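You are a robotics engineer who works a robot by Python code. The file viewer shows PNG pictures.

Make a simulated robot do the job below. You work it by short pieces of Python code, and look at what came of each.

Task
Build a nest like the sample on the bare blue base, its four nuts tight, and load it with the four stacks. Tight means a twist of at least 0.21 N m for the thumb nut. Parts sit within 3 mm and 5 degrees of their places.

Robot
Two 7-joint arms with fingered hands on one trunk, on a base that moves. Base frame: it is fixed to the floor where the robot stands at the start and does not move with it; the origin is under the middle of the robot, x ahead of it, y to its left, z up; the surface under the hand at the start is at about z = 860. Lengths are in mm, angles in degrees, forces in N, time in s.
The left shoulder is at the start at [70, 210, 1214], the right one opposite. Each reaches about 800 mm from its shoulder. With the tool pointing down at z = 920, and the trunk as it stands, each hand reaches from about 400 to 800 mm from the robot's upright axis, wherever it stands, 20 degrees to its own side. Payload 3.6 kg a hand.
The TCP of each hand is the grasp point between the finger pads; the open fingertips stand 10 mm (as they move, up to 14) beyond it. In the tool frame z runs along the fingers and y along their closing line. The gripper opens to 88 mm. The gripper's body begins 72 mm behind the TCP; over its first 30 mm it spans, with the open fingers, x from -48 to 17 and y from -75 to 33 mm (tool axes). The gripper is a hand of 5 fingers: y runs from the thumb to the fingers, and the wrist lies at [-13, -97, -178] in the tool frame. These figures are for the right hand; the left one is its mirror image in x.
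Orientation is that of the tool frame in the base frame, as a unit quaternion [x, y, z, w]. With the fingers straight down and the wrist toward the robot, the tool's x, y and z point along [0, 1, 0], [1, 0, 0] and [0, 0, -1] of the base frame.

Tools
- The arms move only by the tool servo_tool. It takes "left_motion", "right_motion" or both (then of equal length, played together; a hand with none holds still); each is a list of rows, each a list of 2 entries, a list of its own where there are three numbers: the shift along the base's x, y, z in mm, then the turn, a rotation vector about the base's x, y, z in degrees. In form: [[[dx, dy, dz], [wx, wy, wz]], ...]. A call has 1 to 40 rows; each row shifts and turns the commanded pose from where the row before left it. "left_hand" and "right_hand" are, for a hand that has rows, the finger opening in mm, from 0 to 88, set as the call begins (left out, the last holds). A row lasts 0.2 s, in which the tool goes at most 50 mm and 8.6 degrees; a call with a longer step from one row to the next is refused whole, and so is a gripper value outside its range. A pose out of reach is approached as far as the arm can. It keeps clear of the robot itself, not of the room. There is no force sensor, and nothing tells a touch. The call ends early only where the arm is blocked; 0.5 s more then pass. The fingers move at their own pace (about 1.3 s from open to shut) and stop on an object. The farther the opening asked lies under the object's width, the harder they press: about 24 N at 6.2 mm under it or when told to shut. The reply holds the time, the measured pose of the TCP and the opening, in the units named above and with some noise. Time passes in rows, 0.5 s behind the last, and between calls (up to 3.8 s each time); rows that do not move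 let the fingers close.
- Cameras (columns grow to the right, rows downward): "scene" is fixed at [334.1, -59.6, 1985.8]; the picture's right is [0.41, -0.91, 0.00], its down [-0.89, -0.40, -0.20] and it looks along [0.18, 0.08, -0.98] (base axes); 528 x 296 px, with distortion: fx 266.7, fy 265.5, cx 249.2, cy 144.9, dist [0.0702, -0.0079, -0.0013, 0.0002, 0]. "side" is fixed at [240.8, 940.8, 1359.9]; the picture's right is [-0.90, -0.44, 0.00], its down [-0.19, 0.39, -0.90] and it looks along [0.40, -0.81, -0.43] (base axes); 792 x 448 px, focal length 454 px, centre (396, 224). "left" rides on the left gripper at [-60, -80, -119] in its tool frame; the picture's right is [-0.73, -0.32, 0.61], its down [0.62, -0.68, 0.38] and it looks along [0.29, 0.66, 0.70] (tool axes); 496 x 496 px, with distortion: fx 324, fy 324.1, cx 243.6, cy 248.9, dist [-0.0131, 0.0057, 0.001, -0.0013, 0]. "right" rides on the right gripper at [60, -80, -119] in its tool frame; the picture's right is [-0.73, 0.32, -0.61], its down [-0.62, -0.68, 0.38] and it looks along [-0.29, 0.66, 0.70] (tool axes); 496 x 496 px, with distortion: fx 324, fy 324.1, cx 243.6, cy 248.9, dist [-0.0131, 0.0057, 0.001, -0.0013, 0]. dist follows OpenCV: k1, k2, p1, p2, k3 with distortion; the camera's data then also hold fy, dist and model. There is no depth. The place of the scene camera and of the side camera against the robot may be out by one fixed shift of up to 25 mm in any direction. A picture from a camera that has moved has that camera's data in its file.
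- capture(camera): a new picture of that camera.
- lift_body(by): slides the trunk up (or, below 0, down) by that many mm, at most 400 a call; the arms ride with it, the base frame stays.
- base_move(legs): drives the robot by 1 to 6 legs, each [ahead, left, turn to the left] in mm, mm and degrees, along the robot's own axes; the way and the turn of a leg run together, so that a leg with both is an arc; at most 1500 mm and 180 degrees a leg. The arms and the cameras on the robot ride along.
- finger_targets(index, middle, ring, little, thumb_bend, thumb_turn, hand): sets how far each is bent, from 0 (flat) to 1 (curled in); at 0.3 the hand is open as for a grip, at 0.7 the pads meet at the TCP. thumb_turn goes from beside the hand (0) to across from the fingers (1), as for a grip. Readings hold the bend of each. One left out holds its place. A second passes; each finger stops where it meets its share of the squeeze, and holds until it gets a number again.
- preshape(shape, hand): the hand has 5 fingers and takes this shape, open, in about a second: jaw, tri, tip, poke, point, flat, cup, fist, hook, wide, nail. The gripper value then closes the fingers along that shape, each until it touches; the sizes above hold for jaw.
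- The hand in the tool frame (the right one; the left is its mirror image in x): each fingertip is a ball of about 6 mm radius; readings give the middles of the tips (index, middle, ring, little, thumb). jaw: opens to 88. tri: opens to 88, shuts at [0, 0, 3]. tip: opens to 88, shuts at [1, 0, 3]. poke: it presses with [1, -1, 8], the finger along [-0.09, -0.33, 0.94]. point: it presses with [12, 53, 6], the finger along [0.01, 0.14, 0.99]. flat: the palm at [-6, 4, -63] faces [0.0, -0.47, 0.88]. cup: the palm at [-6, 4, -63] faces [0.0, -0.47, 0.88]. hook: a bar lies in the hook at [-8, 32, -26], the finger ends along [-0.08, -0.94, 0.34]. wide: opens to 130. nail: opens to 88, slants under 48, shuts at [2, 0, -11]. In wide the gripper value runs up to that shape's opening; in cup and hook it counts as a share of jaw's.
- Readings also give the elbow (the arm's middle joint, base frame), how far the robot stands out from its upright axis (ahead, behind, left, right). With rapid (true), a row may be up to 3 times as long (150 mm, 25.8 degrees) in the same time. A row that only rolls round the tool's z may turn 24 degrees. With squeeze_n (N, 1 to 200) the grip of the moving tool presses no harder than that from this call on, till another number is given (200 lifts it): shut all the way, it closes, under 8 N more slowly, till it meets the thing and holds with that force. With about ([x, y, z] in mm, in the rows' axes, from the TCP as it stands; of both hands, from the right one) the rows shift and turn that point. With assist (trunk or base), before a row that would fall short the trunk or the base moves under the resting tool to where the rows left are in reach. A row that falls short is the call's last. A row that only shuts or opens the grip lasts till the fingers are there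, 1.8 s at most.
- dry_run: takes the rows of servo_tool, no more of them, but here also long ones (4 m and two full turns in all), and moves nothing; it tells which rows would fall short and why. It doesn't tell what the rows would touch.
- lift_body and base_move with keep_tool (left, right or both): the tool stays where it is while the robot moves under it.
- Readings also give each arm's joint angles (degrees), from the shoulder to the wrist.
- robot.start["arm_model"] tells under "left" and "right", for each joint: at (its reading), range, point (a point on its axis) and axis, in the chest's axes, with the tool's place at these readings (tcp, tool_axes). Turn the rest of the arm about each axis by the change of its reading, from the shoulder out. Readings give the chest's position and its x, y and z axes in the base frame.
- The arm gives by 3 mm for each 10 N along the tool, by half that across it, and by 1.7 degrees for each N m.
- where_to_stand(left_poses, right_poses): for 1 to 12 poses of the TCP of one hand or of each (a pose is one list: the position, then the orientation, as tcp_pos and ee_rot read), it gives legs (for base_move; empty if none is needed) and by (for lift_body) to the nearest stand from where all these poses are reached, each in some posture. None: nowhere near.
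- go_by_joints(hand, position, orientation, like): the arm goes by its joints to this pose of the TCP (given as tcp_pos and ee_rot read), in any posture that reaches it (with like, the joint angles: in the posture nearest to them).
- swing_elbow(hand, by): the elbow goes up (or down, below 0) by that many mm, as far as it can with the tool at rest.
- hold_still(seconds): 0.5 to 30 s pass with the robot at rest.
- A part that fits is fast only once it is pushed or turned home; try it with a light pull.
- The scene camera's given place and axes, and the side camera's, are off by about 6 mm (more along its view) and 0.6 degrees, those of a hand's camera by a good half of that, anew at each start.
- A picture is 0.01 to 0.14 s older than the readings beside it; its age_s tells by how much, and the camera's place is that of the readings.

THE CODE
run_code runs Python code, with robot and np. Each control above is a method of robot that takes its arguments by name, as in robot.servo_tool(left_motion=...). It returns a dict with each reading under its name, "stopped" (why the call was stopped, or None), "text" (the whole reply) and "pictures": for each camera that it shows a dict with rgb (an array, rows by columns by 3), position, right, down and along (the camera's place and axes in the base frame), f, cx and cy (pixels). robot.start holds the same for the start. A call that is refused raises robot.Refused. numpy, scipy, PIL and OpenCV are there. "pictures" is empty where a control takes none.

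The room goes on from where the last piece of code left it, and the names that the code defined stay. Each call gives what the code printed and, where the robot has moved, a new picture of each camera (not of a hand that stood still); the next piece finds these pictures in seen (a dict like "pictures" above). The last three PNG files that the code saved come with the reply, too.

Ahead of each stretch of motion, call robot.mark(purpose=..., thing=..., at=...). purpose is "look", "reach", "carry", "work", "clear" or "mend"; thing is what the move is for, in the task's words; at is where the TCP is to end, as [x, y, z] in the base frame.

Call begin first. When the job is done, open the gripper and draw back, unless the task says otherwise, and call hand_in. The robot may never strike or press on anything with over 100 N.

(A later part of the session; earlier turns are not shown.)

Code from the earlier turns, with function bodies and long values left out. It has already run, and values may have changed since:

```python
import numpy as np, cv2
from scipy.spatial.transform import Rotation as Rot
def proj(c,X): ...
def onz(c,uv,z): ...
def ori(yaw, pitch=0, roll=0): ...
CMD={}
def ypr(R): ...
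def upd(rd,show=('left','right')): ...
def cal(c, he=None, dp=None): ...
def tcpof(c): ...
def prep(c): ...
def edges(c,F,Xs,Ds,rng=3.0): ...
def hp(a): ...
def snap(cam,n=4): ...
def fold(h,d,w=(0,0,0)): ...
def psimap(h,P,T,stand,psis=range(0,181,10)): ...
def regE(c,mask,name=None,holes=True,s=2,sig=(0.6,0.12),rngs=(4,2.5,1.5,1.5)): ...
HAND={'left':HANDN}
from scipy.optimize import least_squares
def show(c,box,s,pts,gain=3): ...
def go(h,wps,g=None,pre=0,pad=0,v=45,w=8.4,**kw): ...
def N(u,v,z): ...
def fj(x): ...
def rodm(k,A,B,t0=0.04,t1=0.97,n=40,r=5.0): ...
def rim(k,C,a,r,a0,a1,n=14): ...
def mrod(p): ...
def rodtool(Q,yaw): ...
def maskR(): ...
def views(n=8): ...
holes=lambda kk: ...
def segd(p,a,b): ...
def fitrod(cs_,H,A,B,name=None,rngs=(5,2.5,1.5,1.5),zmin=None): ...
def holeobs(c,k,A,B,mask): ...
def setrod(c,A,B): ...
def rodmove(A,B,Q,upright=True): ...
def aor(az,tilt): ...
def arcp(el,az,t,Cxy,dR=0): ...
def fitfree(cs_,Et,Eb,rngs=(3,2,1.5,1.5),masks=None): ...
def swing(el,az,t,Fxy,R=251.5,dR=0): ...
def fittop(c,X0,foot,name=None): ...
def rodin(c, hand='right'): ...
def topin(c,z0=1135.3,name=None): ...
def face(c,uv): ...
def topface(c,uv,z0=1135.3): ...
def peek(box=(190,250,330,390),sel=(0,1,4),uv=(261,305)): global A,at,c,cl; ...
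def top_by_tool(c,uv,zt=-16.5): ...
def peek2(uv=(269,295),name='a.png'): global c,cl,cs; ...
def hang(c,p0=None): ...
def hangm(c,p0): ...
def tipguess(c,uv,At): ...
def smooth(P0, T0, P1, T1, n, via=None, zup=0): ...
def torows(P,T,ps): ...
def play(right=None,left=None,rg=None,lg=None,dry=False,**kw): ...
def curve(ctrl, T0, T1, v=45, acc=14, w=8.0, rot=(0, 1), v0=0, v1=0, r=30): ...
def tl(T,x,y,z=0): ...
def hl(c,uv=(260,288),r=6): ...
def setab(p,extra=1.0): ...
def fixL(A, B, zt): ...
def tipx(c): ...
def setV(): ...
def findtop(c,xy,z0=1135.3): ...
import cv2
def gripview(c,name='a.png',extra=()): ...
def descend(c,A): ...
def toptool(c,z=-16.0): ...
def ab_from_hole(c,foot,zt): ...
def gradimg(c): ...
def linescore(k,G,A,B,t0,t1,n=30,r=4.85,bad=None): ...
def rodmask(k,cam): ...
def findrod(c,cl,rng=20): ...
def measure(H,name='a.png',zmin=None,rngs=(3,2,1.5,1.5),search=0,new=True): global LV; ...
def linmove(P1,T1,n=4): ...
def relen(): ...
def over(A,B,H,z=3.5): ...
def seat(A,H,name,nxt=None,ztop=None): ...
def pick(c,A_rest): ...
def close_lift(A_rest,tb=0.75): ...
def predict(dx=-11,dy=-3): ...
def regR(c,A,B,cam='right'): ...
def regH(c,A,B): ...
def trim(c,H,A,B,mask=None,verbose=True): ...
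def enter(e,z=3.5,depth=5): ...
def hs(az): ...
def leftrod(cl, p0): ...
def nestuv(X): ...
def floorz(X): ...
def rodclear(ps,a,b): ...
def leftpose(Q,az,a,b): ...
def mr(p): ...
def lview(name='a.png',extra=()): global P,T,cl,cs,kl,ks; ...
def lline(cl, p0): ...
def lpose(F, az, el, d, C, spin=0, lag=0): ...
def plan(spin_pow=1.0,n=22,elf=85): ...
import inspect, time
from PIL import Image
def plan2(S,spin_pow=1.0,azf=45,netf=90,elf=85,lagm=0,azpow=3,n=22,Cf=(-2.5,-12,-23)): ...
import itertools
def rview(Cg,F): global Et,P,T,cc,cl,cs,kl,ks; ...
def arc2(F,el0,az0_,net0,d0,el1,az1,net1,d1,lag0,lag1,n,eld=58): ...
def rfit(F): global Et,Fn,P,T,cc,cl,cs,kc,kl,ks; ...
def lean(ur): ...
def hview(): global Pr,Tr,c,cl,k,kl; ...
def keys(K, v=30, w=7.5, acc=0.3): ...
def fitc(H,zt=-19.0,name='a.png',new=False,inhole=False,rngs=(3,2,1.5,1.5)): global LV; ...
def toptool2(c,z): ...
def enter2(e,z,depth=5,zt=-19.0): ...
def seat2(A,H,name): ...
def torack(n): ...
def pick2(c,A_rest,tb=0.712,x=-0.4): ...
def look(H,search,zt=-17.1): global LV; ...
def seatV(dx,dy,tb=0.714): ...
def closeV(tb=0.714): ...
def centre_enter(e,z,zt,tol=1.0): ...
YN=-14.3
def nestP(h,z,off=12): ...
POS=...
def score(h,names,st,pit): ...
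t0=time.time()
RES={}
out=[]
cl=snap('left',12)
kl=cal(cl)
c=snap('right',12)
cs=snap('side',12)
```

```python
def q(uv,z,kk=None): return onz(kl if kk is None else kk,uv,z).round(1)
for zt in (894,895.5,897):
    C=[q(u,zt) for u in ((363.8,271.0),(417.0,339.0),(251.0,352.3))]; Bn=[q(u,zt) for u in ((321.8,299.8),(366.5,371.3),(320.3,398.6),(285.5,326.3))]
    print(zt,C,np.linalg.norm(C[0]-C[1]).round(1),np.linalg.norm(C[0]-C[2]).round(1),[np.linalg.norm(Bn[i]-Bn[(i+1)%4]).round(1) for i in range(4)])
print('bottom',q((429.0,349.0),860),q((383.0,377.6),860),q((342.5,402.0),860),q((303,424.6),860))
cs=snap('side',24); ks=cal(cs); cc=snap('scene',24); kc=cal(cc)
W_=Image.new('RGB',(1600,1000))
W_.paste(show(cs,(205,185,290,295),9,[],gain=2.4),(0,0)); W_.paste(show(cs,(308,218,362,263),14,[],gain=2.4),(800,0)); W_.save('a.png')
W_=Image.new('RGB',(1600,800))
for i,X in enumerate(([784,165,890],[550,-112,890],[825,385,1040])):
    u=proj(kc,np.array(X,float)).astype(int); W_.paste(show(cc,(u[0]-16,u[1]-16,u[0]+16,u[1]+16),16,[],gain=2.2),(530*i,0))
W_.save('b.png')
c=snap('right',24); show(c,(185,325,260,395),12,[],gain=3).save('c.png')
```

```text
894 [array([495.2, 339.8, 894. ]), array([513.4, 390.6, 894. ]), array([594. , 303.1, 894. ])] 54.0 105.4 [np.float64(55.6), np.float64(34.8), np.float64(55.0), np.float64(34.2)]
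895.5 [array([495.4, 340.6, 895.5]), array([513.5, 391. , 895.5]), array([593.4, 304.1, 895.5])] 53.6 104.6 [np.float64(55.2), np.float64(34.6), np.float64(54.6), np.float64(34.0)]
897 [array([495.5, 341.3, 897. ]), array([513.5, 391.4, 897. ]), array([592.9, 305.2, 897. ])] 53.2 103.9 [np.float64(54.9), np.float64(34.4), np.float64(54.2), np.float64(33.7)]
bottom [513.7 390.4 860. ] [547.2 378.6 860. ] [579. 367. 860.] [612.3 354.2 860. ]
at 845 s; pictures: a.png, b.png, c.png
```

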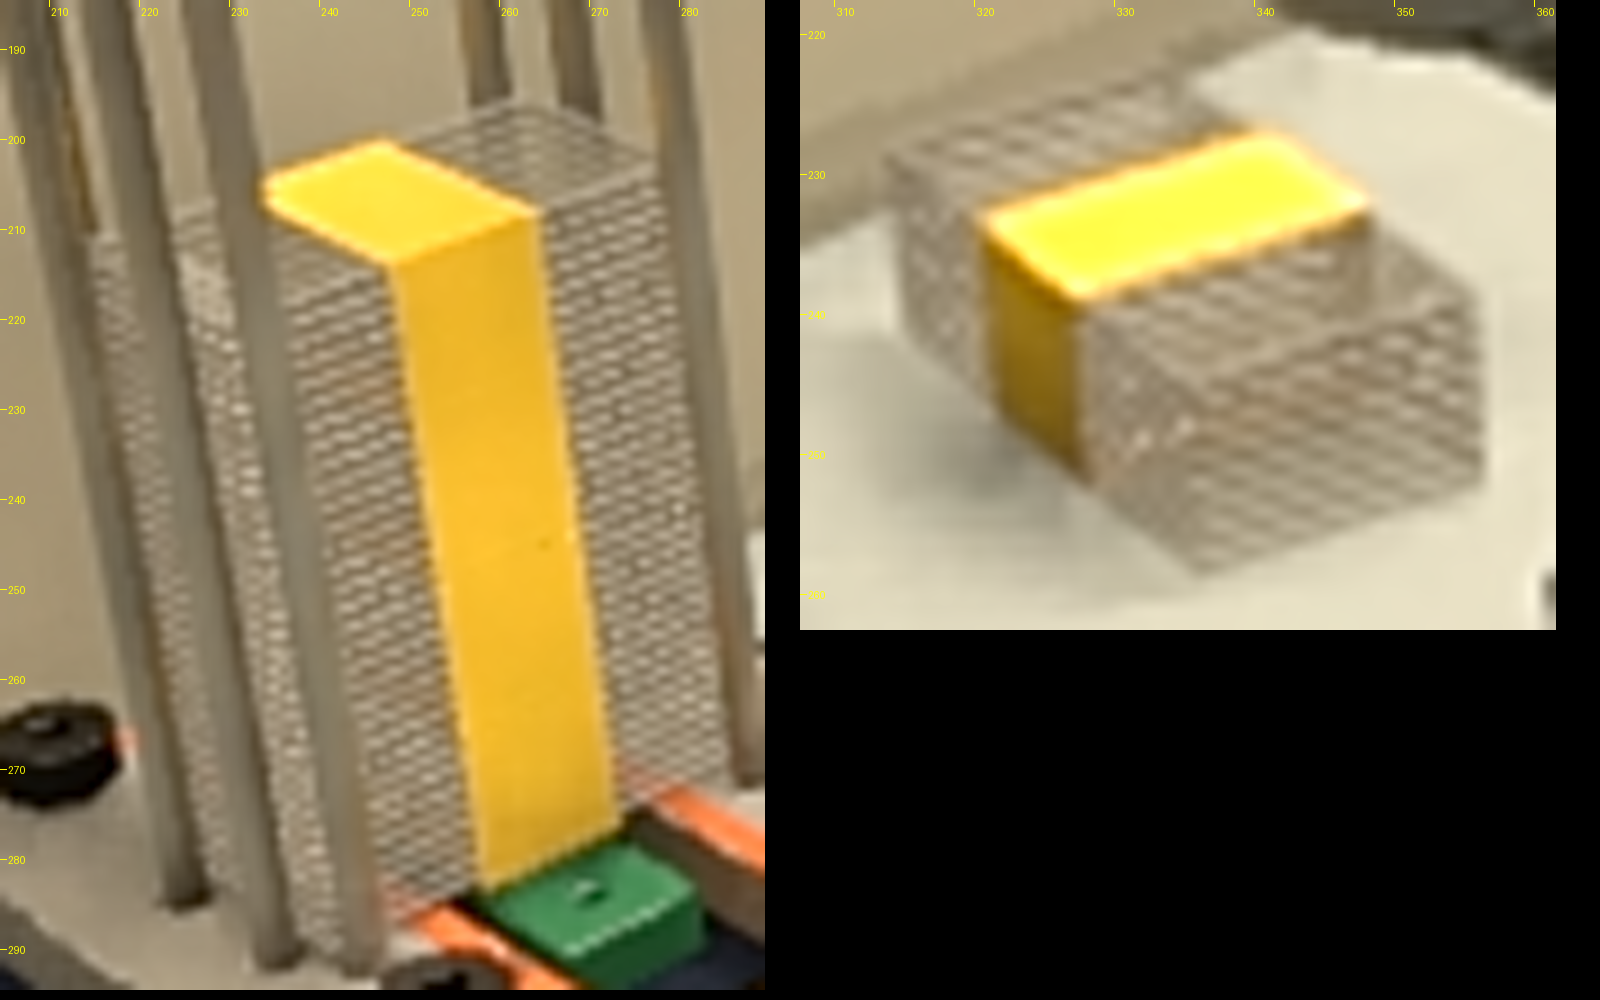

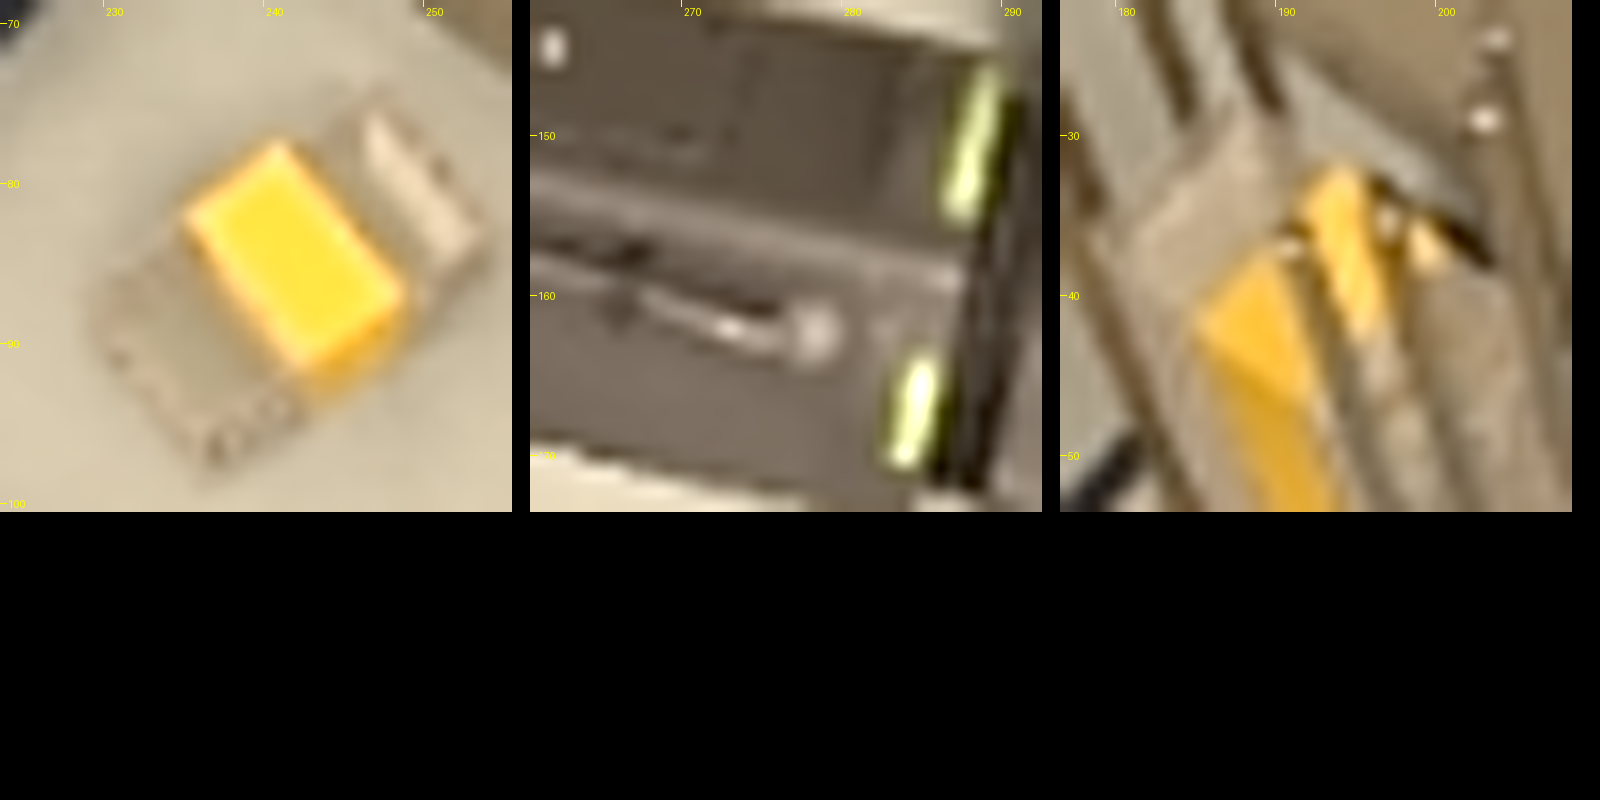

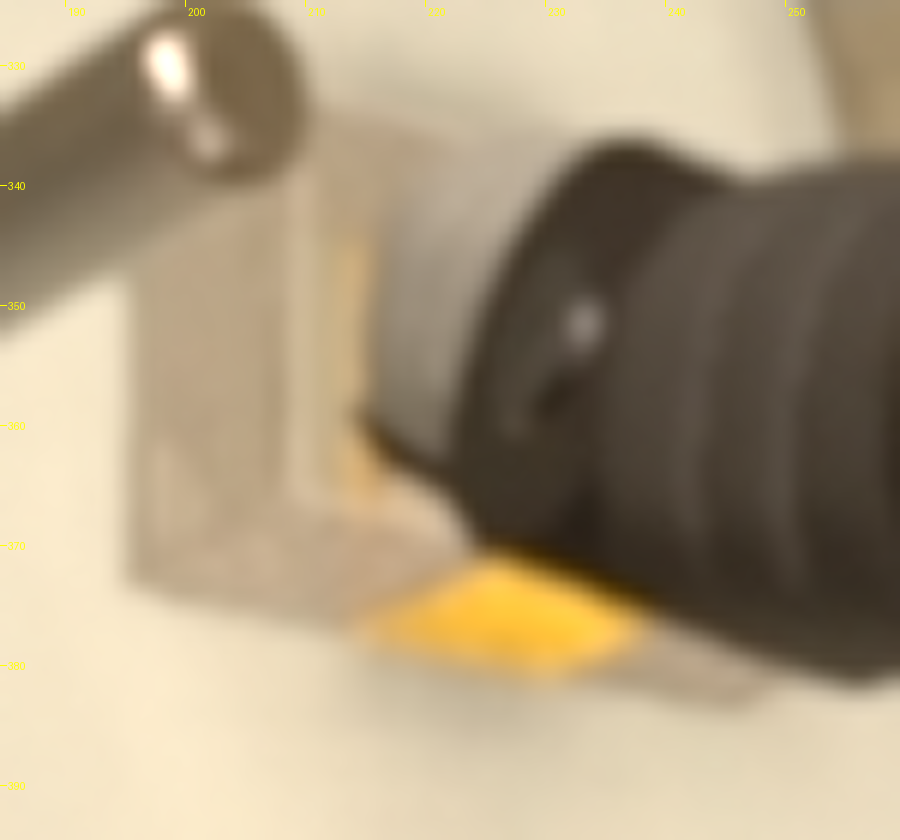

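```python
YR=YN+180
def nestR(z,off=12): return np.array([476.3,130.6,z])+ori(YR)[:,0]*off
for pit in (0,6):
  for st in [(79,2,0,185),(20,150,-7,135),(79,100,0,185),(120,100,0,185),(120,0,0,185),(120,-60,0,185),(140,100,14,185),(120,0,14,185),(100,-50,25,185),(140,130,14,60),(160,150,25,100),(150,50,30,185)]:
    print(pit,st,' '.join('%d:'%z+psimap('right',nestR(z),ori(YR,pit),st,range(0,181,10)) for z in (1190,1100,990)))
```

```text
0 (79, 2, 0, 185) 1190:666666666666+---+33 1100:66666666666++---333 990:6666666666++++23333
0 (20, 150, -7, 135) 1190:6666666666666666633 1100:6666666666666666333 990:66666666666666+3333
0 (79, 100, 0, 185) 1190:66666666666++---333 1100:6666666666+++--3333 990:666666666++++++3333
0 (120, 100, 0, 185) 1190:6666666666+++---333 1100:6666666666+++---333 990:666666666++++++3333
0 (120, 0, 0, 185) 1190:6666666666+++--++22 1100:666666666++++---233 990:66666666++++++-3333
0 (120, -60, 0, 185) 1190:66666666666++-22222 1100:6666666666+++222222 990:6666666662222222333
0 (140, 100, 14, 185) 1190:666666666+++---3333 1100:666666666++++++3333 990:66666666++++++33333
0 (120, 0, 14, 185) 1190:666666666+++---+333 1100:666666666+++---3333 990:66666666++++++-3333
0 (100, -50, 25, 185) 1190:666666666+++---+333 1100:66666666++++---3333 990:6666666++++++--3333
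0 (140, 130, 14, 60) 1190:66666666666+---3333 1100:6666666666++---3333 990:666666666+++++33333
0 (160, 150, 25, 100) 1190:6666666666++FFF2223 1100:666666666+++FFF2223 990:666666666++++1F2222
0 (150, 50, 30, 185) 1190:66666666++++++33333 1100:66666666++++++33333 990:6666666+++++++33333
6 (79, 2, 0, 185) 1190:6666666666666666333 1100:666666666666+--3333 990:6666666666666633333
6 (20, 150, -7, 135) 1190:6666666666666666663 1100:6666666666666666633 990:6666666666666666333
6 (79, 100, 0, 185) 1190:6666666666666---333 1100:66666666666++--3333 990:6666666666+++--3333
6 (120, 100, 0, 185) 1190:66666666666++--+333 1100:6666666666+++--3333 990:666666666+++++-3333
6 (120, 0, 0, 185) 1190:66666666666++--++33 1100:6666666666+++--+333 990:666666666++++-33333
6 (120, -60, 0, 185) 1190:666666666666+-22222 1100:66666666666++222223 990:6666666662222223333
6 (140, 100, 14, 185) 1190:666666666+++---3333 1100:666666666+++++-3333 990:66666666++++++33333
6 (120, 0, 14, 185) 1190:666666666+++---+333 1100:666666666+++---3333 990:66666666++++---3333
6 (100, -50, 25, 185) 1190:666666666+++---3333 1100:66666666++++---3333 990:66666666++++---3333
6 (140, 130, 14, 60) 1190:66666666666+---3333 1100:6666666666++---3333 990:666666666+++++33333
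6 (160, 150, 25, 100) 1190:6666666666++FFF2223 1100:666666666+++FFF2223 990:666666666++++312222
6 (150, 50, 30, 185) 1190:66666666++++++23333 1100:66666666++++++33333 990:6666666+++++++33333
at 845 s; pictures: none, as the robot has not moved
```

```python
robot.mark(purpose='reach',thing='stack',at=[550,-112,879])
rd=robot.preshape(shape='jaw',hand='right'); upd(rd,[])
P0,T0=CMD['right']; P1=np.array([548.,-112,1140]); T1=ori(84,0)
rp=curve([P0,np.array([540,20,1182.]),P1],T0,T1,v=45,acc=16,rot=(0.0,1.0),r=[50])
play(rp,rg=76)
rd=robot.preshape(shape='jaw',hand='left'); upd(rd,[]); print(rd['left_finger_gap'],rd['left_fingertips'])
c=snap('right',12); cc=snap('scene',24); kc=cal(cc)
show(c,(0,0,496,496),2,[],gain=2.5).save('a.png')
u=proj(kc,np.array([550,-112,890.])).astype(int); show(cc,(u[0]-20,u[1]-20,u[0]+20,u[1]+20),16,[],gain=2.2).save('b.png')
```

```text
t=848.6 right pos [ 546.5 -109.9 1142.5] ypr [83.93 -0.22 -0.13] gap 75.8 err [-1.5  2.1  2.5] rot [-0.23 -0.1  -0.07]
78.3 [[-4.9, 48.7, 2.5], [8.7, 46.0, 3.9], [22.8, 43.5, 0.9], [35.5, 39.6, -11.9], [0.0, -51.2, 1.0]]
at 850 s; pictures: scene, right, left, side, a.png, b.png
```

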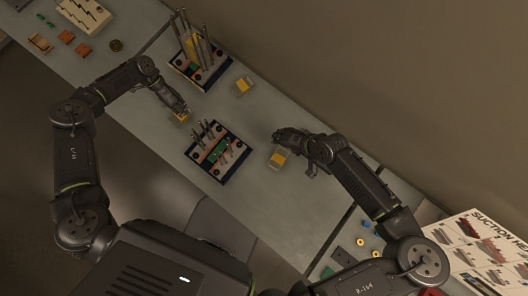

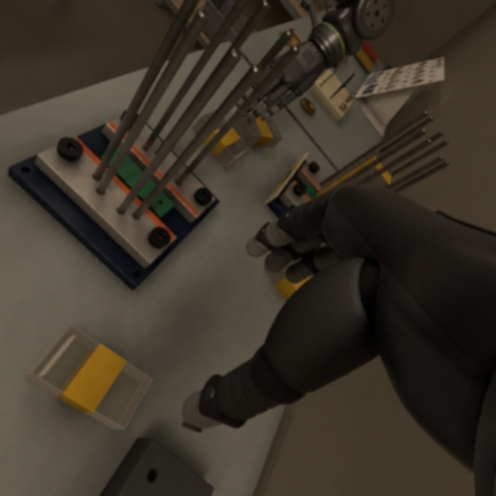

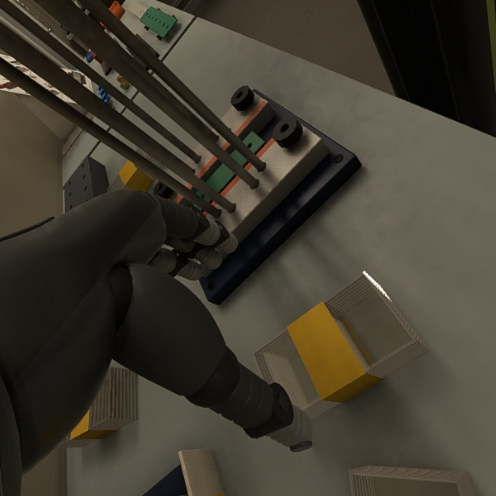

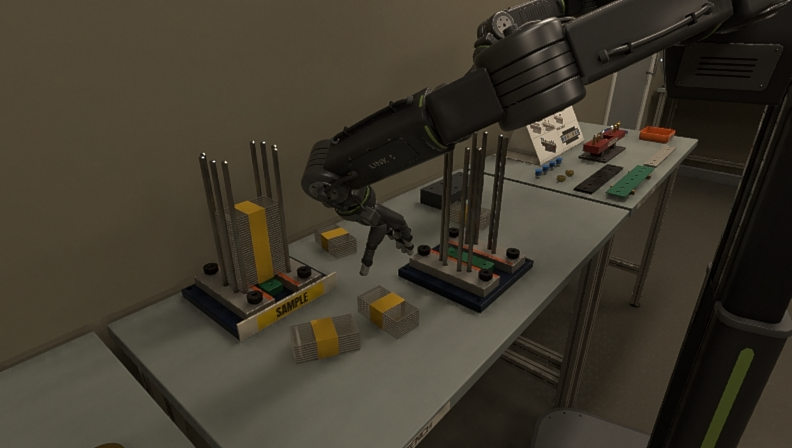

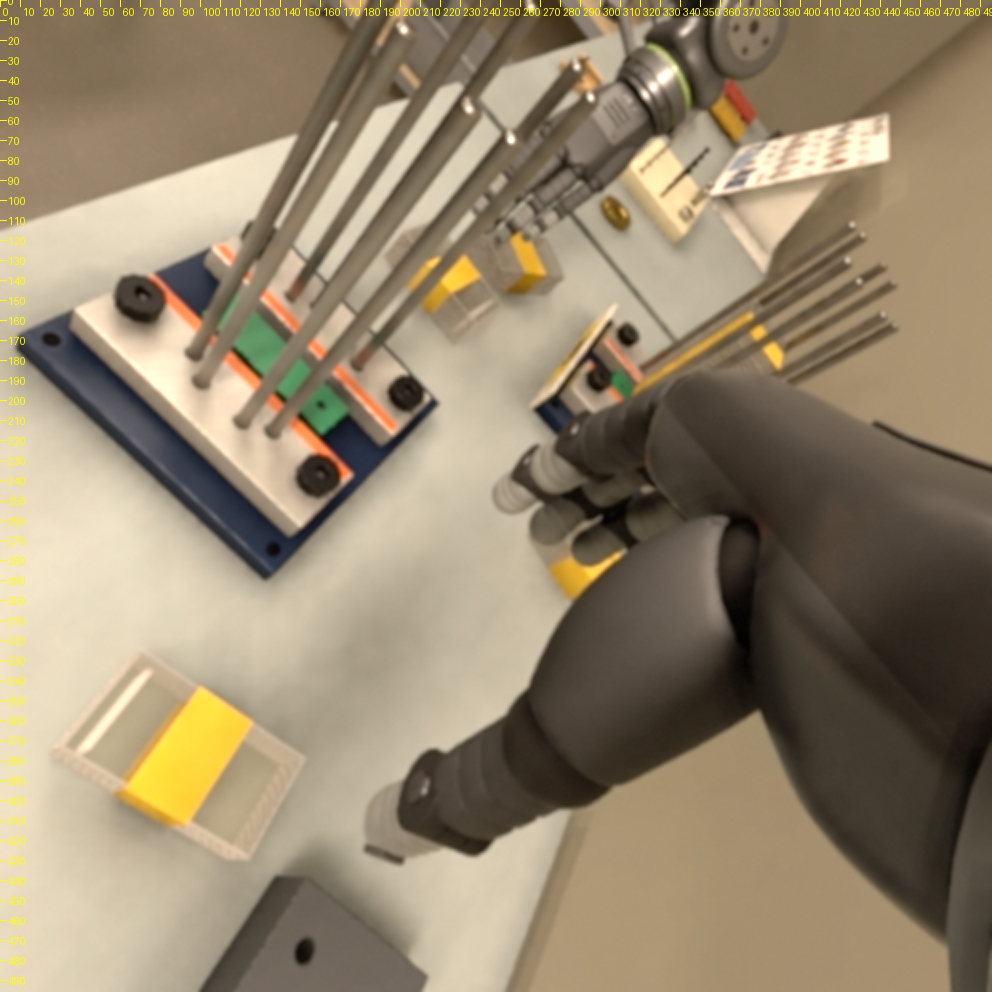

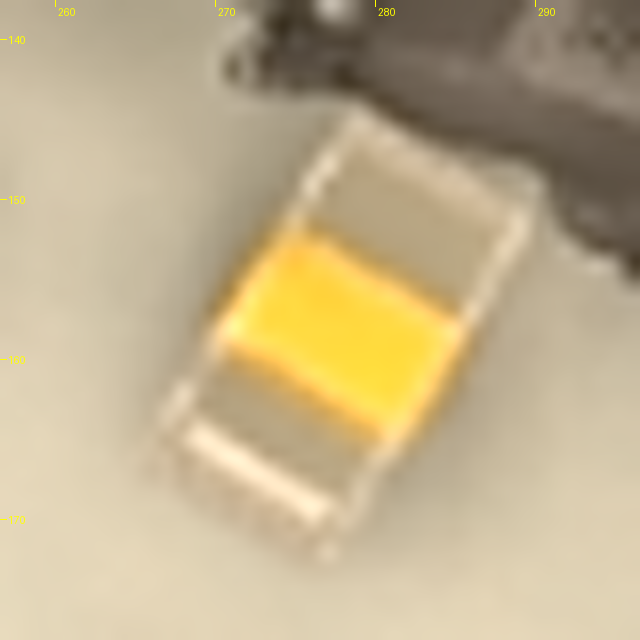

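```python
def polymask(pts,dil=7):
    m=np.zeros((496,496),np.uint8); cv2.fillPoly(m,[np.array(pts,np.int32)],1); return cv2.dilate(m,np.ones((dil,dil),np.uint8))>0
JP=[(246,247),(262,222),(330,192),(350,185),(440,212),(496,235),(496,496),(474,496),(470,470),(405,410),(380,358),(305,395),(245,428),(200,434),(181,425),(185,398),(212,375),(235,378),(262,350),(275,310),(290,295),(264,268)]
HANDJ={'right':polymask(JP,11),'left':polymask([(487-x if x<496 else -1,y+3) for x,y in JP],15)}
regE(c,HANDJ['right'],sig=(1.5,0.2),rngs=(3,2,1.5,1.5)); k=cal(c)
SL,SW,SH,BW=105.0,54.0,34.5,34.0
def stackm(k_,X,R,part='all'):
    # visible outline + band edges of a stack with centre X and axes R (x long, y across, z up): points and tangents
    o=R.T@(k_['position']-X); a,b,h=SL/2,SW/2,SH/2; sx,sy=np.sign(o[0]),np.sign(o[1]); E=[]
    vx,vy=abs(o[0])>a,abs(o[1])>b; e=0.45; w=BW/2
    def seg(p,q,n,wt): 
        p,q=np.array(p,float),np.array(q,float)
        for t in (np.arange(n)+0.5)/n*0.86+0.07: E.append((p+(q-p)*t,(q-p)/np.linalg.norm(q-p),wt))
    for s in (-1,1):
        seg((s*w,-b-e,h+e),(s*w,b+e,h+e),12,1); seg((-w,s*(b+e),h+e),(w,s*(b+e),h+e),8,1)
        if vy: seg((s*w,sy*(b+e),h),(s*w,sy*(b+e),-h),6,1)
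    if vy: seg((-w,sy*(b+e),-h),(w,sy*(b+e),-h),6,0.6)
    if part=='all':
        for s in (-1,1):
            z=-h if (vx and s==sx) else h; seg((s*a,-b,z),(s*a,b,z),10,0.5)
            z=-h if (vy and s==sy) else h; seg((-a,s*b,z),(-w,s*b,z),6,0.5); seg((w,s*b,z),(a,s*b,z),6,0.5)
    p,t,wt=[np.array(x) for x in zip(*E)]; return X+p@R.T,t@R.T,wt
def fitstack(cs_,X,yaw,free=(0,1,5),rngs=(5,3,2,1.5),R0=None,masks=None,name='a.png',part='all',sig=(4,4,2,3,3,5)):
    R0=Rot.from_euler('z',yaw+90,degrees=True).as_matrix() if R0 is None else R0; X=np.array(X,float); free=list(free); p=np.zeros(6)
    kk=[cal(x) for x in cs_]; Fs=[prep(x) for x in cs_]; masks=HANDJ if masks is None else masks
    pose_=lambda p:(X+p[:3],R0@Rot.from_rotvec(np.radians(p[3:])).as_matrix())
    for rng in rngs:
        D=[]
        for k_,F,cc_ in zip(kk,Fs,cs_):
            Xc,Rc=pose_(p); Xs,Ts,wt=stackm(k_,Xc,Rc,part); E,nr,ok=edges(k_,F,Xs,Ts,rng); u=proj(k_,Xs); h_,w_=k_['rgb'].shape[:2]
            ok&=(u[:,0]>4)&(u[:,1]>4)&(u[:,0]<w_-5)&(u[:,1]<h_-5); q_=np.clip(u.round().astype(int),0,[w_-1,h_-1])
            if cc_['cam'] in masks: ok&=~masks[cc_['cam']][q_[:,1],q_[:,0]]
            D.append((k_,((Xs-Xc)@Rc)[ok],E[ok],nr[ok],wt[ok]))
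        def f(x):
            pp=p.copy(); pp[free]=x; Xc,Rc=pose_(pp)
            return np.concatenate([((proj(k_,Xc+L@Rc.T)-E)*nr).sum(1)*wt/0.4 for k_,L,E,nr,wt in D]+[x/np.array(sig)[free]])
        so=least_squares(f,p[free],loss='cauchy'); p[free]=so.x
    Xc,Rc=pose_(p); yw=np.degrees(np.arctan2(Rc[1,0],Rc[0,0]))-90
    print('  stack',Xc.round(1),'yaw %.2f'%((yw+180)%360-180),'tilt',np.degrees(Rc[:2,2]).round(2),[len(d[1]) for d in D],'med %.2f'%(np.median(np.abs(so.fun[:-len(free)]))*0.4))
    ims=[]
    for k_,cc_,d in zip(kk,cs_,D):
        u=proj(k_,stackm(k_,Xc,Rc)[0]); h_,w_=k_['rgb'].shape[:2]; lo=np.clip(u.min(0)-18,0,None).astype(int); hi=np.minimum(u.max(0)+18,[w_,h_]).astype(int)
        ims.append(show(cc_,(lo[0],lo[1],hi[0],hi[1]),max(2,int(800/max(hi-lo))),list(proj(k_,Xc+d[1]@Rc.T)),gain=2.8))
    W_=Image.new('RGB',(sum(i.width for i in ims),max(i.height for i in ims))); x=0
    for i in ims: W_.paste(i,(x,0)); x+=i.width
    W_.save(name); return Xc,Rc
S4=fitstack([c],(550,-112,877.3),84,name='a.png'); S4b=fitstack([c],S4[0],0,R0=S4[1],free=(0,1,2,5),rngs=(2,1.5),name='b.png')
cl=snap('left',12); regE(cl,HANDJ['left'],sig=(1.5,0.15)); S2=fitstack([cl],(553.7,346.9,877.3),-110.4,name='c.png',rngs=(3,2,1.5)); S2b=fitstack([cl],S2[0],0,R0=S2[1],free=(0,1,2,5),rngs=(2,1.5),name='b.png')
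```

```text
regE dp [-0.18 -0.72 -2.91  0.1  -0.03  0.01] n 261 med 0.49
  stack [ 549.7 -112.2  877.3] yaw 82.90 tilt [0. 0.] [101] med 0.19
  stack [ 549.2 -112.7  879.8] yaw 82.83 tilt [0. 0.] [101] med 0.08
  regE dp [ 0.02 -1.56 -2.19 -0.09 -0.02  0.17] n 195 med 0.33
  stack [553.2 347.2 877.3] yaw -110.19 tilt [0. 0.] [94] med 0.17
  stack [553.3 347.1 877. ] yaw -110.18 tilt [0. 0.] [94] med 0.18
at 850 s; pictures: a.png, c.png, b.png
```

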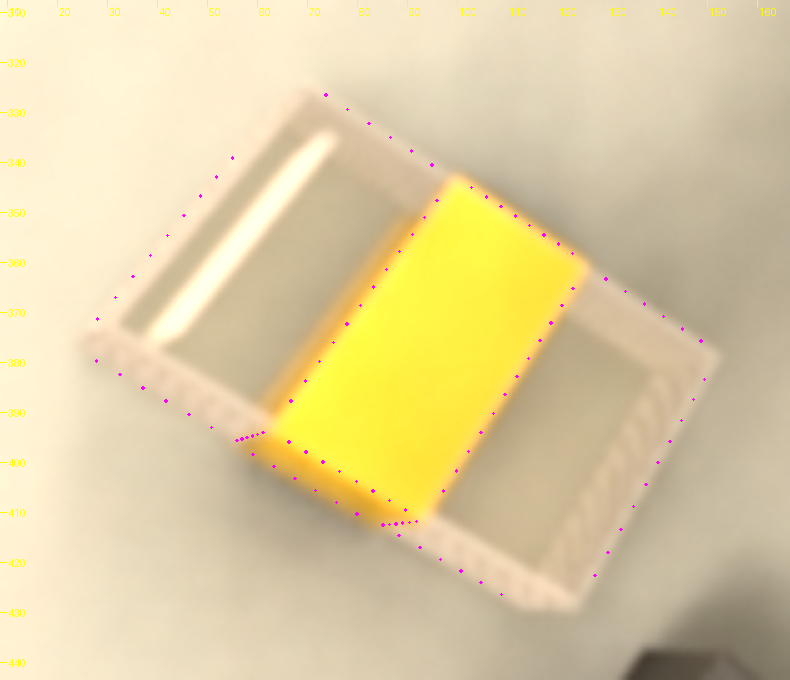

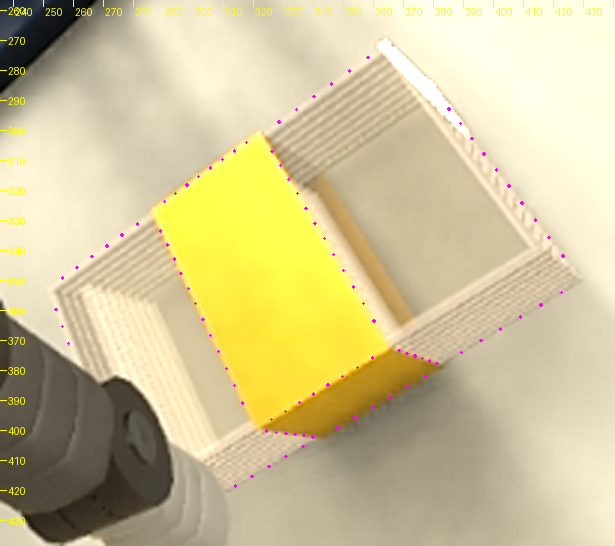

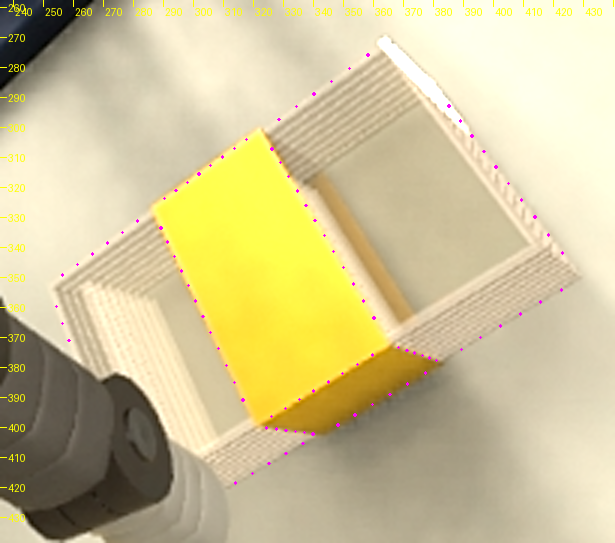

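```python
robot.mark(purpose='reach',thing='stack',at=[542,351,879])
rd=robot.base_move(legs=[[-66,143,-7]],keep_tool='both'); upd(rd); print(rd['stopped'],rd['robot x, y, heading'],rd['chest position']); print([l for l in rd['text'].split('\n') if not l.startswith(('left_','right_','time'))])
print(rd['left_tcp_pos'],CMD['left'][0],rd['right_tcp_pos'],CMD['right'][0],rd['left_joint angles'],rd['right_joint angles'])
```

```text
t=854.0 left pos [551.5 354.3 984.8] ypr [-109.7     0.43    0.19] gap 85.4 err [-0.5  3.3 -0.2] rot [-0.47 -0.03  0.3 ]
t=854.0 right pos [ 547.3 -106.6 1142. ] ypr [83.93 -0.22 -0.13] gap 75.8 err [-0.7  5.4  2. ] rot [-0.23 -0.1  -0.07]
None [20.3, 148.7, -6.8] [22.7, 147.2, 1400.2]
['trunk travel left (down, up): [-936.0, 4.0]', 'robot x, y, heading: [20.3, 148.7, -6.8]', 'stands out: [617.0, 267.0, 475.0, 475.0]', 'chest position: [22.7, 147.2, 1400.2]', 'chest axes: [[0.9928, -0.1195, -0.0032], [0.1195, 0.9928, -0.0002], [0.0032, -0.0002, 1.0]]']
[551.5, 354.3, 984.8] [552. 351. 985.] [547.3, -106.6, 1142.0] [ 548. -112. 1140.] [64.1, 46.3, -92.1, 61.8, 124.9, -66.1, -103.8] [85.4, 45.2, -97.4, 75.9, 124.9, -63.2, -71.9]
at 854 s; pictures: scene, side
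```

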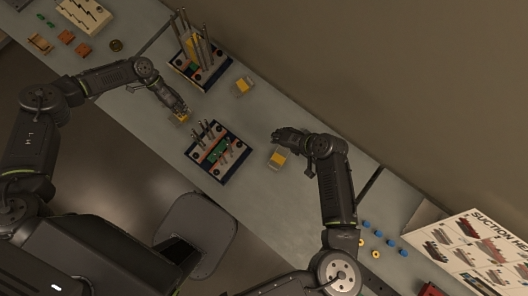

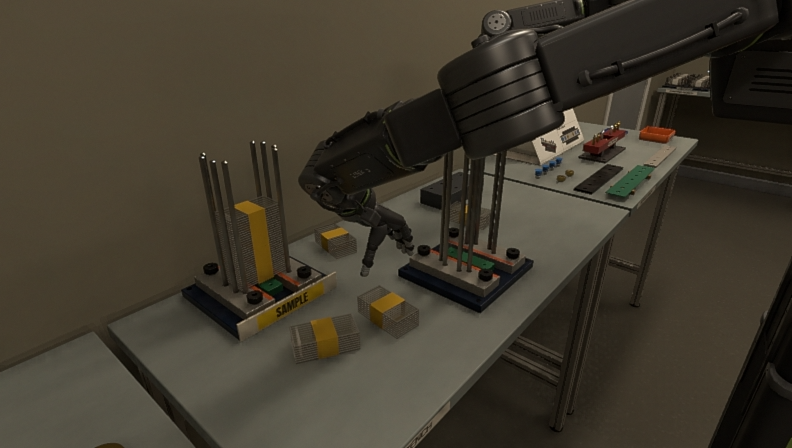

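```python
rd=robot.lift_body(by=-50,keep_tool='right'); fold('left',[0,0,-50]); upd(rd); print(rd['chest position'])
cl=snap('left',10); regE(cl,HANDJ['left'],sig=(2.0,0.2)); S2=fitstack([cl],S2[0],0,R0=S2[1],name='a.png',rngs=(4,3,2,1.5))
Pl,Tl=tcpof(cl); print(Pl,ypr(Tl),Pl-CMD['left'][0])
PIT=6; OFFX=11.5
def grasp_pose(h,S,yaw):
    T=ori(yaw,PIT); x=ori(yaw)[:,0]; return np.r_[S[0][:2],879.5]+x*(OFFX if h=='right' else -OFFX),T
Pg,Tg=grasp_pose('left',S2,-110.2); off=Pl-CMD['left'][0]; P0,T0=CMD['left']
down=curve([P0,Pg-off+[0,0,30],Pg-off],T0,Tg,v=16,acc=8,rot=(0,0.6),r=[10])
Tn=ori(YN,PIT); Pn=nestP('left',1180,OFFX)
up=curve([Pg-off,Pg+[0,0,120],np.array([520,300,1185.]),Pn+[0,0,12],Pn],Tg,Tn,v=45,acc=12,rot=(0.1,0.9),r=[60,60,8])
dn=curve([Pn,nestP('left',917,OFFX)],Tn,Tn,v=40,acc=15)
print(len(down),len(up),len(dn)); print(play(left=down+up+dn,dry=True).split('\n')[0][:400] if len(down+up+dn)<=40 else 'too long')
```

```text
t=855.4 left pos [550.5 355.7 934.3] ypr [-109.7     0.45    0.08] gap 85.4 err [-1.5  4.7 -0.7] rot [-0.45  0.08  0.3 ]
t=855.4 right pos [ 547.6 -106.4 1141.9] ypr [83.93 -0.34 -0.13] gap 75.8 err [-0.4  5.6  1.9] rot [-0.35 -0.1  -0.07]
[22.7, 148.1, 1349.4]
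  regE dp [-0.14 -2.78 -1.14 -0.1   0.06  0.16] n 212 med 0.39
  stack [552.8 346.4 877.3] yaw -109.98 tilt [0. 0.] [71] med 0.20
[549.58 351.82 932.9 ] [-109.42    0.54    0.11] [-2.42  0.82 -2.1 ]
6 19 9
every row is in reach
at 855 s; pictures: scene, left, side, a.png
```

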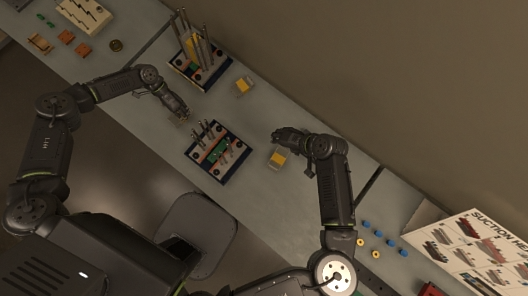

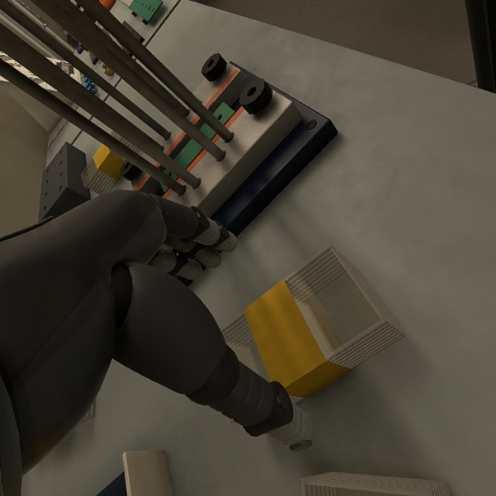

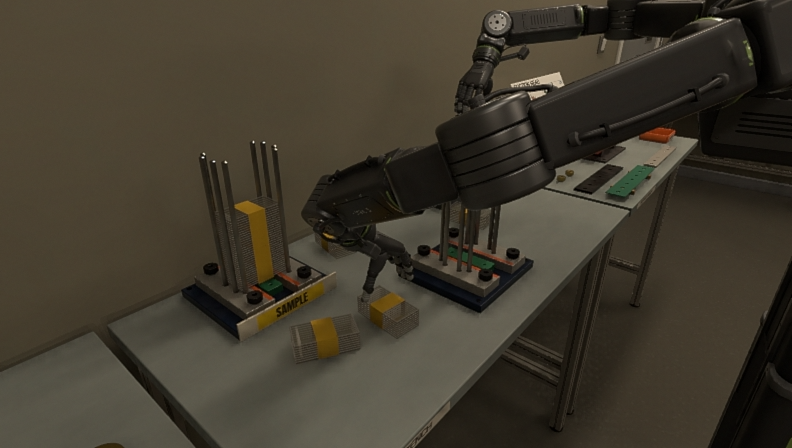

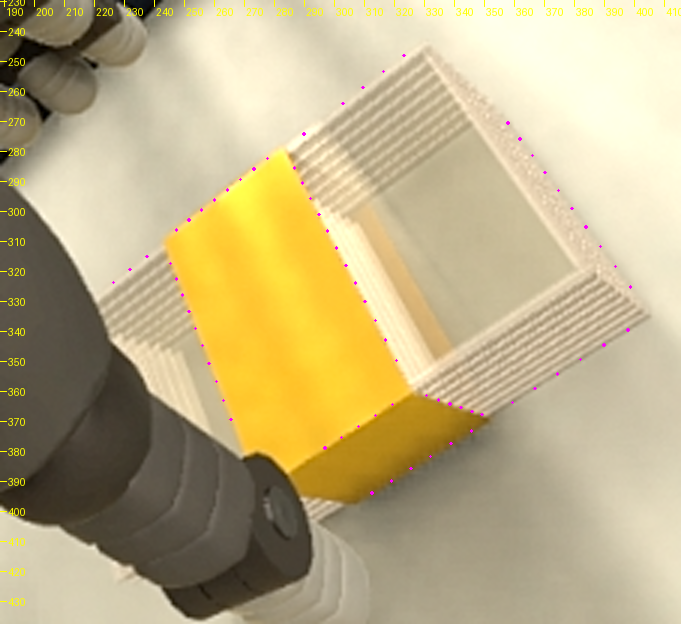

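```python
Pg,Tg=grasp_pose('left',S2,-110.5); P0,T0=CMD['left']
down=curve([P0,Pg-off+[0,0,30],Pg-off],T0,Tg,v=16,acc=8,rot=(0,0.6),r=[10])
robot.mark(purpose='reach',thing='stack',at=Pg.round(0).tolist())
rd=play(left=down,lg=72,squeeze_n=15)
cl=snap('left',8); regE(cl,HANDJ['left'],sig=(2.0,0.2)); Sx=fitstack([cl],S2[0],0,R0=S2[1],name='a.png',rngs=(4,3,2,1.5))
Pl,Tl=tcpof(cl); print(Pl,ypr(Tl),'stack in tool',Tl.T@(Sx[0]-Pl),rd['left_fingertips'])
```

```text
t=857.6 left pos [546.  354.9 881.1] ypr [-110.06    6.48    0.22] gap 70.9 err [ 1.6  5.3 -0.5] rot [-0.53 -0.03  0.44]
  regE dp [ 0.58  2.65 -1.54 -0.82  0.02  0.19] n 225 med 0.51
  stack [552.6 349.4 877.3] yaw -109.35 tilt [0. 0.] [38] med 0.16
[544.39 356.4  879.43] [-109.82    7.27    0.43] stack in tool [10.14  3.51  2.68] [[-4.9, 42.6, 4.2], [8.3, 42.3, 3.5], [22.7, 43.8, 1.0], [35.0, 42.2, -13.2], [0.7, -43.2, 1.5]]
at 858 s; pictures: scene, left, side, a.png
```

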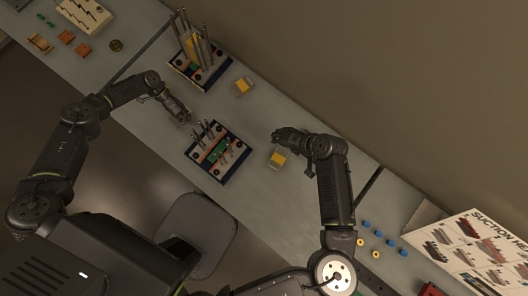

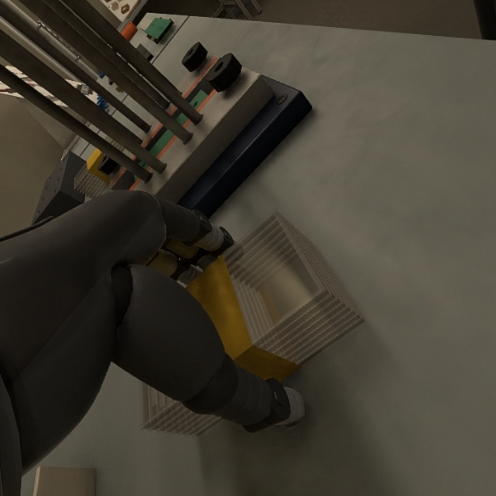

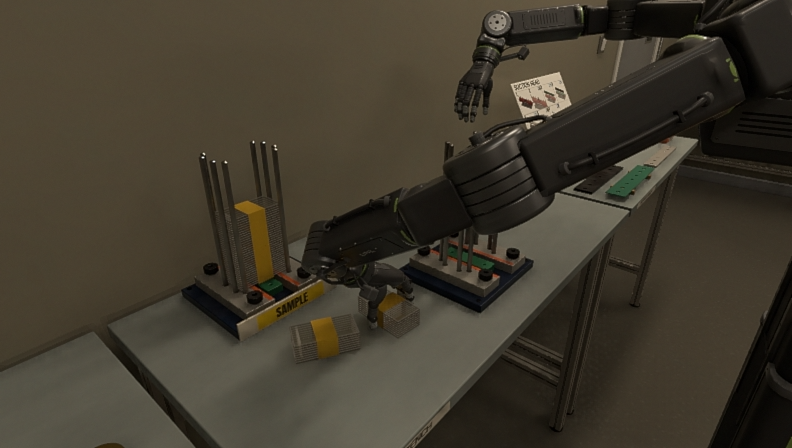

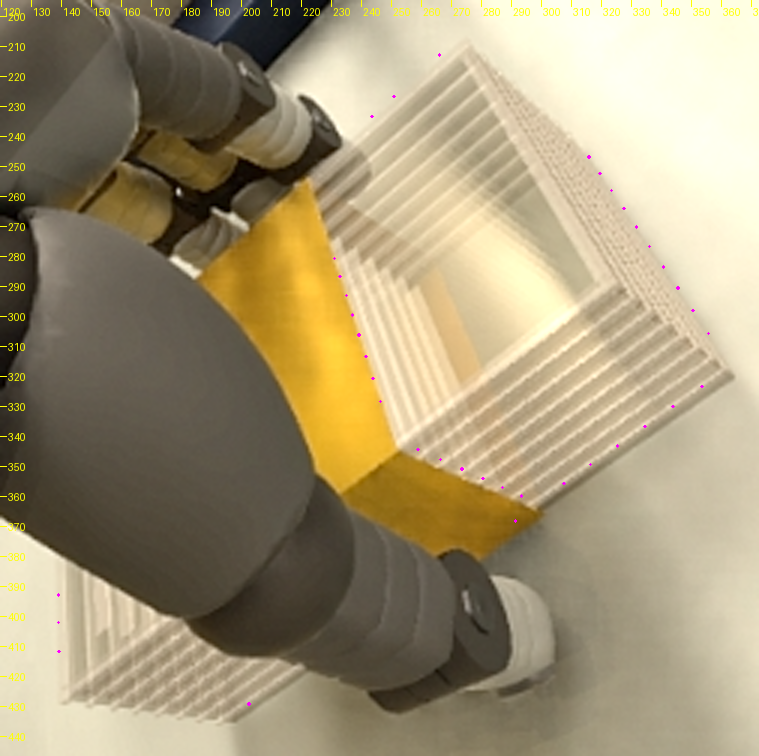

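```python
a_,b_,h_=SL/2,SW/2,SH/2; w_=BW/2
def corners(h):
    # near end = the camera's end; f = finger side, t = thumb side; in stack axes x (tool x), y (-tool y), z up
    s=-1 if h=='left' else 1
    return {'nTf':(s*a_,-b_,h_),'nTt':(s*a_,b_,h_),'nBt':(s*a_,b_,-h_),'nBf':(s*a_,-b_,-h_),'bTf':(s*w_,-b_-.45,h_+.45),'bTt':(s*w_,b_+.45,h_+.45),'bBt':(s*w_,b_+.45,-h_-.45),'fTt':(-s*a_,b_,h_),'fBt':(-s*a_,b_,-h_),'cTf':(-s*w_,-b_-.45,h_+.45),'cTt':(-s*w_,b_+.45,h_+.45)}
HELD={}
def pnpstack(c,pts,pit=6,name=None):
    h=c['cam']; k_=cal(c); P,T=tcpof(c); CN=corners(h); L=np.array([CN[n] for n in pts]); U=np.array([pts[n] for n in pts],float)
    R0=Rot.from_euler('x',pit,degrees=True).as_matrix()@np.diag([1.,-1,-1]); 
    R0=ori(0,pit).T@ori(0,0)@np.diag([1.,-1,-1])
    f=lambda p:(proj(k_,P+(p[:3]+L@(R0@Rot.from_rotvec(p[3:]).as_matrix()).T)@T.T)-U).ravel()
    so=least_squares(f,np.r_[11.5 if h=='left' else -11.5,0,2,0,0,0]); p=so.x; Rt=R0@Rot.from_rotvec(p[3:]).as_matrix(); HELD[h]=(p[:3],Rt)
    X,R=P+T@p[:3],T@Rt; yw=np.degrees(np.arctan2(R[1,0],R[0,0]))-90
    print('  in tool',p[:3].round(2),'rot',np.degrees(p[3:]).round(2),'res',np.abs(so.fun).max().round(2),np.sqrt((so.fun**2).mean()).round(2),'| world',X.round(1),'yaw %.2f'%((yw+180)%360-180),'tilt',np.degrees(R[:2,2]).round(2)); return X,R
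cl=snap('left',8)
X,R=pnpstack(cl,{'nTf':(275.5,208.5),'nTt':(326,288),'nBt':(364.5,319.5),'bTf':(222,253.5),'bTt':(253,343),'bBt':(301,365.5),'fTt':(139.5,428),'fBt':(197.5,435)})
print(tcpof(cl)[0],ypr(tcpof(cl)[1]))
```

```text
in tool [10.36  2.67  3.2 ] rot [ 0.57 -0.21  0.57] res 1.24 0.5 | world [552.5 347.4 878.1] yaw -109.45 tilt [-0.38  0.06]
[543.81 353.75 880.97] [-110.01    6.49    0.17]
at 858 s; pictures: none, as the robot has not moved
```

```python
P0,T0=CMD['left']; d=tl(ori(-110.5),-1.0,2.3)
rd=play(left=[(P0+d*0.6,T0),(P0+d,T0),(P0+d,T0),(P0+d,T0),(P0+d,T0)],lg=0,squeeze_n=15); print(rd['left_finger_gap'],rd['left_fingertips'])
assert 48<rd['left_finger_gap']<58
Pn=nestP('left',1180,OFFX); robot.mark(purpose='carry',thing='stack',at=nestP('left',917,OFFX).round(0).tolist())
P0,T0=CMD['left']; rd=play(left=[(P0+[0,0,5],T0),(P0+[0,0,14],T0),(P0+[0,0,25],T0)]); print(rd['left_finger_gap'],rd['left_fingertips'])
cl=snap('left',10); kl=cal(cl); P,T=tcpof(cl); CN=corners('left'); p_,R_=HELD['left']; p_=np.array([11.4,0,3.2])
show(cl,(125,190,385,450),4,[proj(kl,P+T@(p_+R_@np.array(v))) for v in CN.values()],gain=3).save('a.png')
```

```text
t=859.2 left pos [544.1 352.4 881.8] ypr [-110.06    6.48    0.22] gap 52.7 err [1.4 4.6 0.2] rot [-0.53 -0.03  0.44]
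52.7 [[-4.4, 29.1, 4.6], [9.2, 28.7, 3.1], [23.8, 27.5, 0.8], [36.2, 33.0, -9.3], [-1.0, -35.2, 2.6]]
t=860.4 left pos [540.4 353.5 907. ] ypr [-109.95    6.48    0.21] gap 50.1 err [-2.3  5.7  0.4] rot [-0.53 -0.03  0.55]
50.1 [[-4.7, 28.0, 2.6], [9.4, 28.1, 2.8], [23.5, 27.8, -0.1], [36.2, 30.6, -9.3], [-1.3, -33.9, 3.2]]
at 860 s; pictures: scene, left, side, a.png
```

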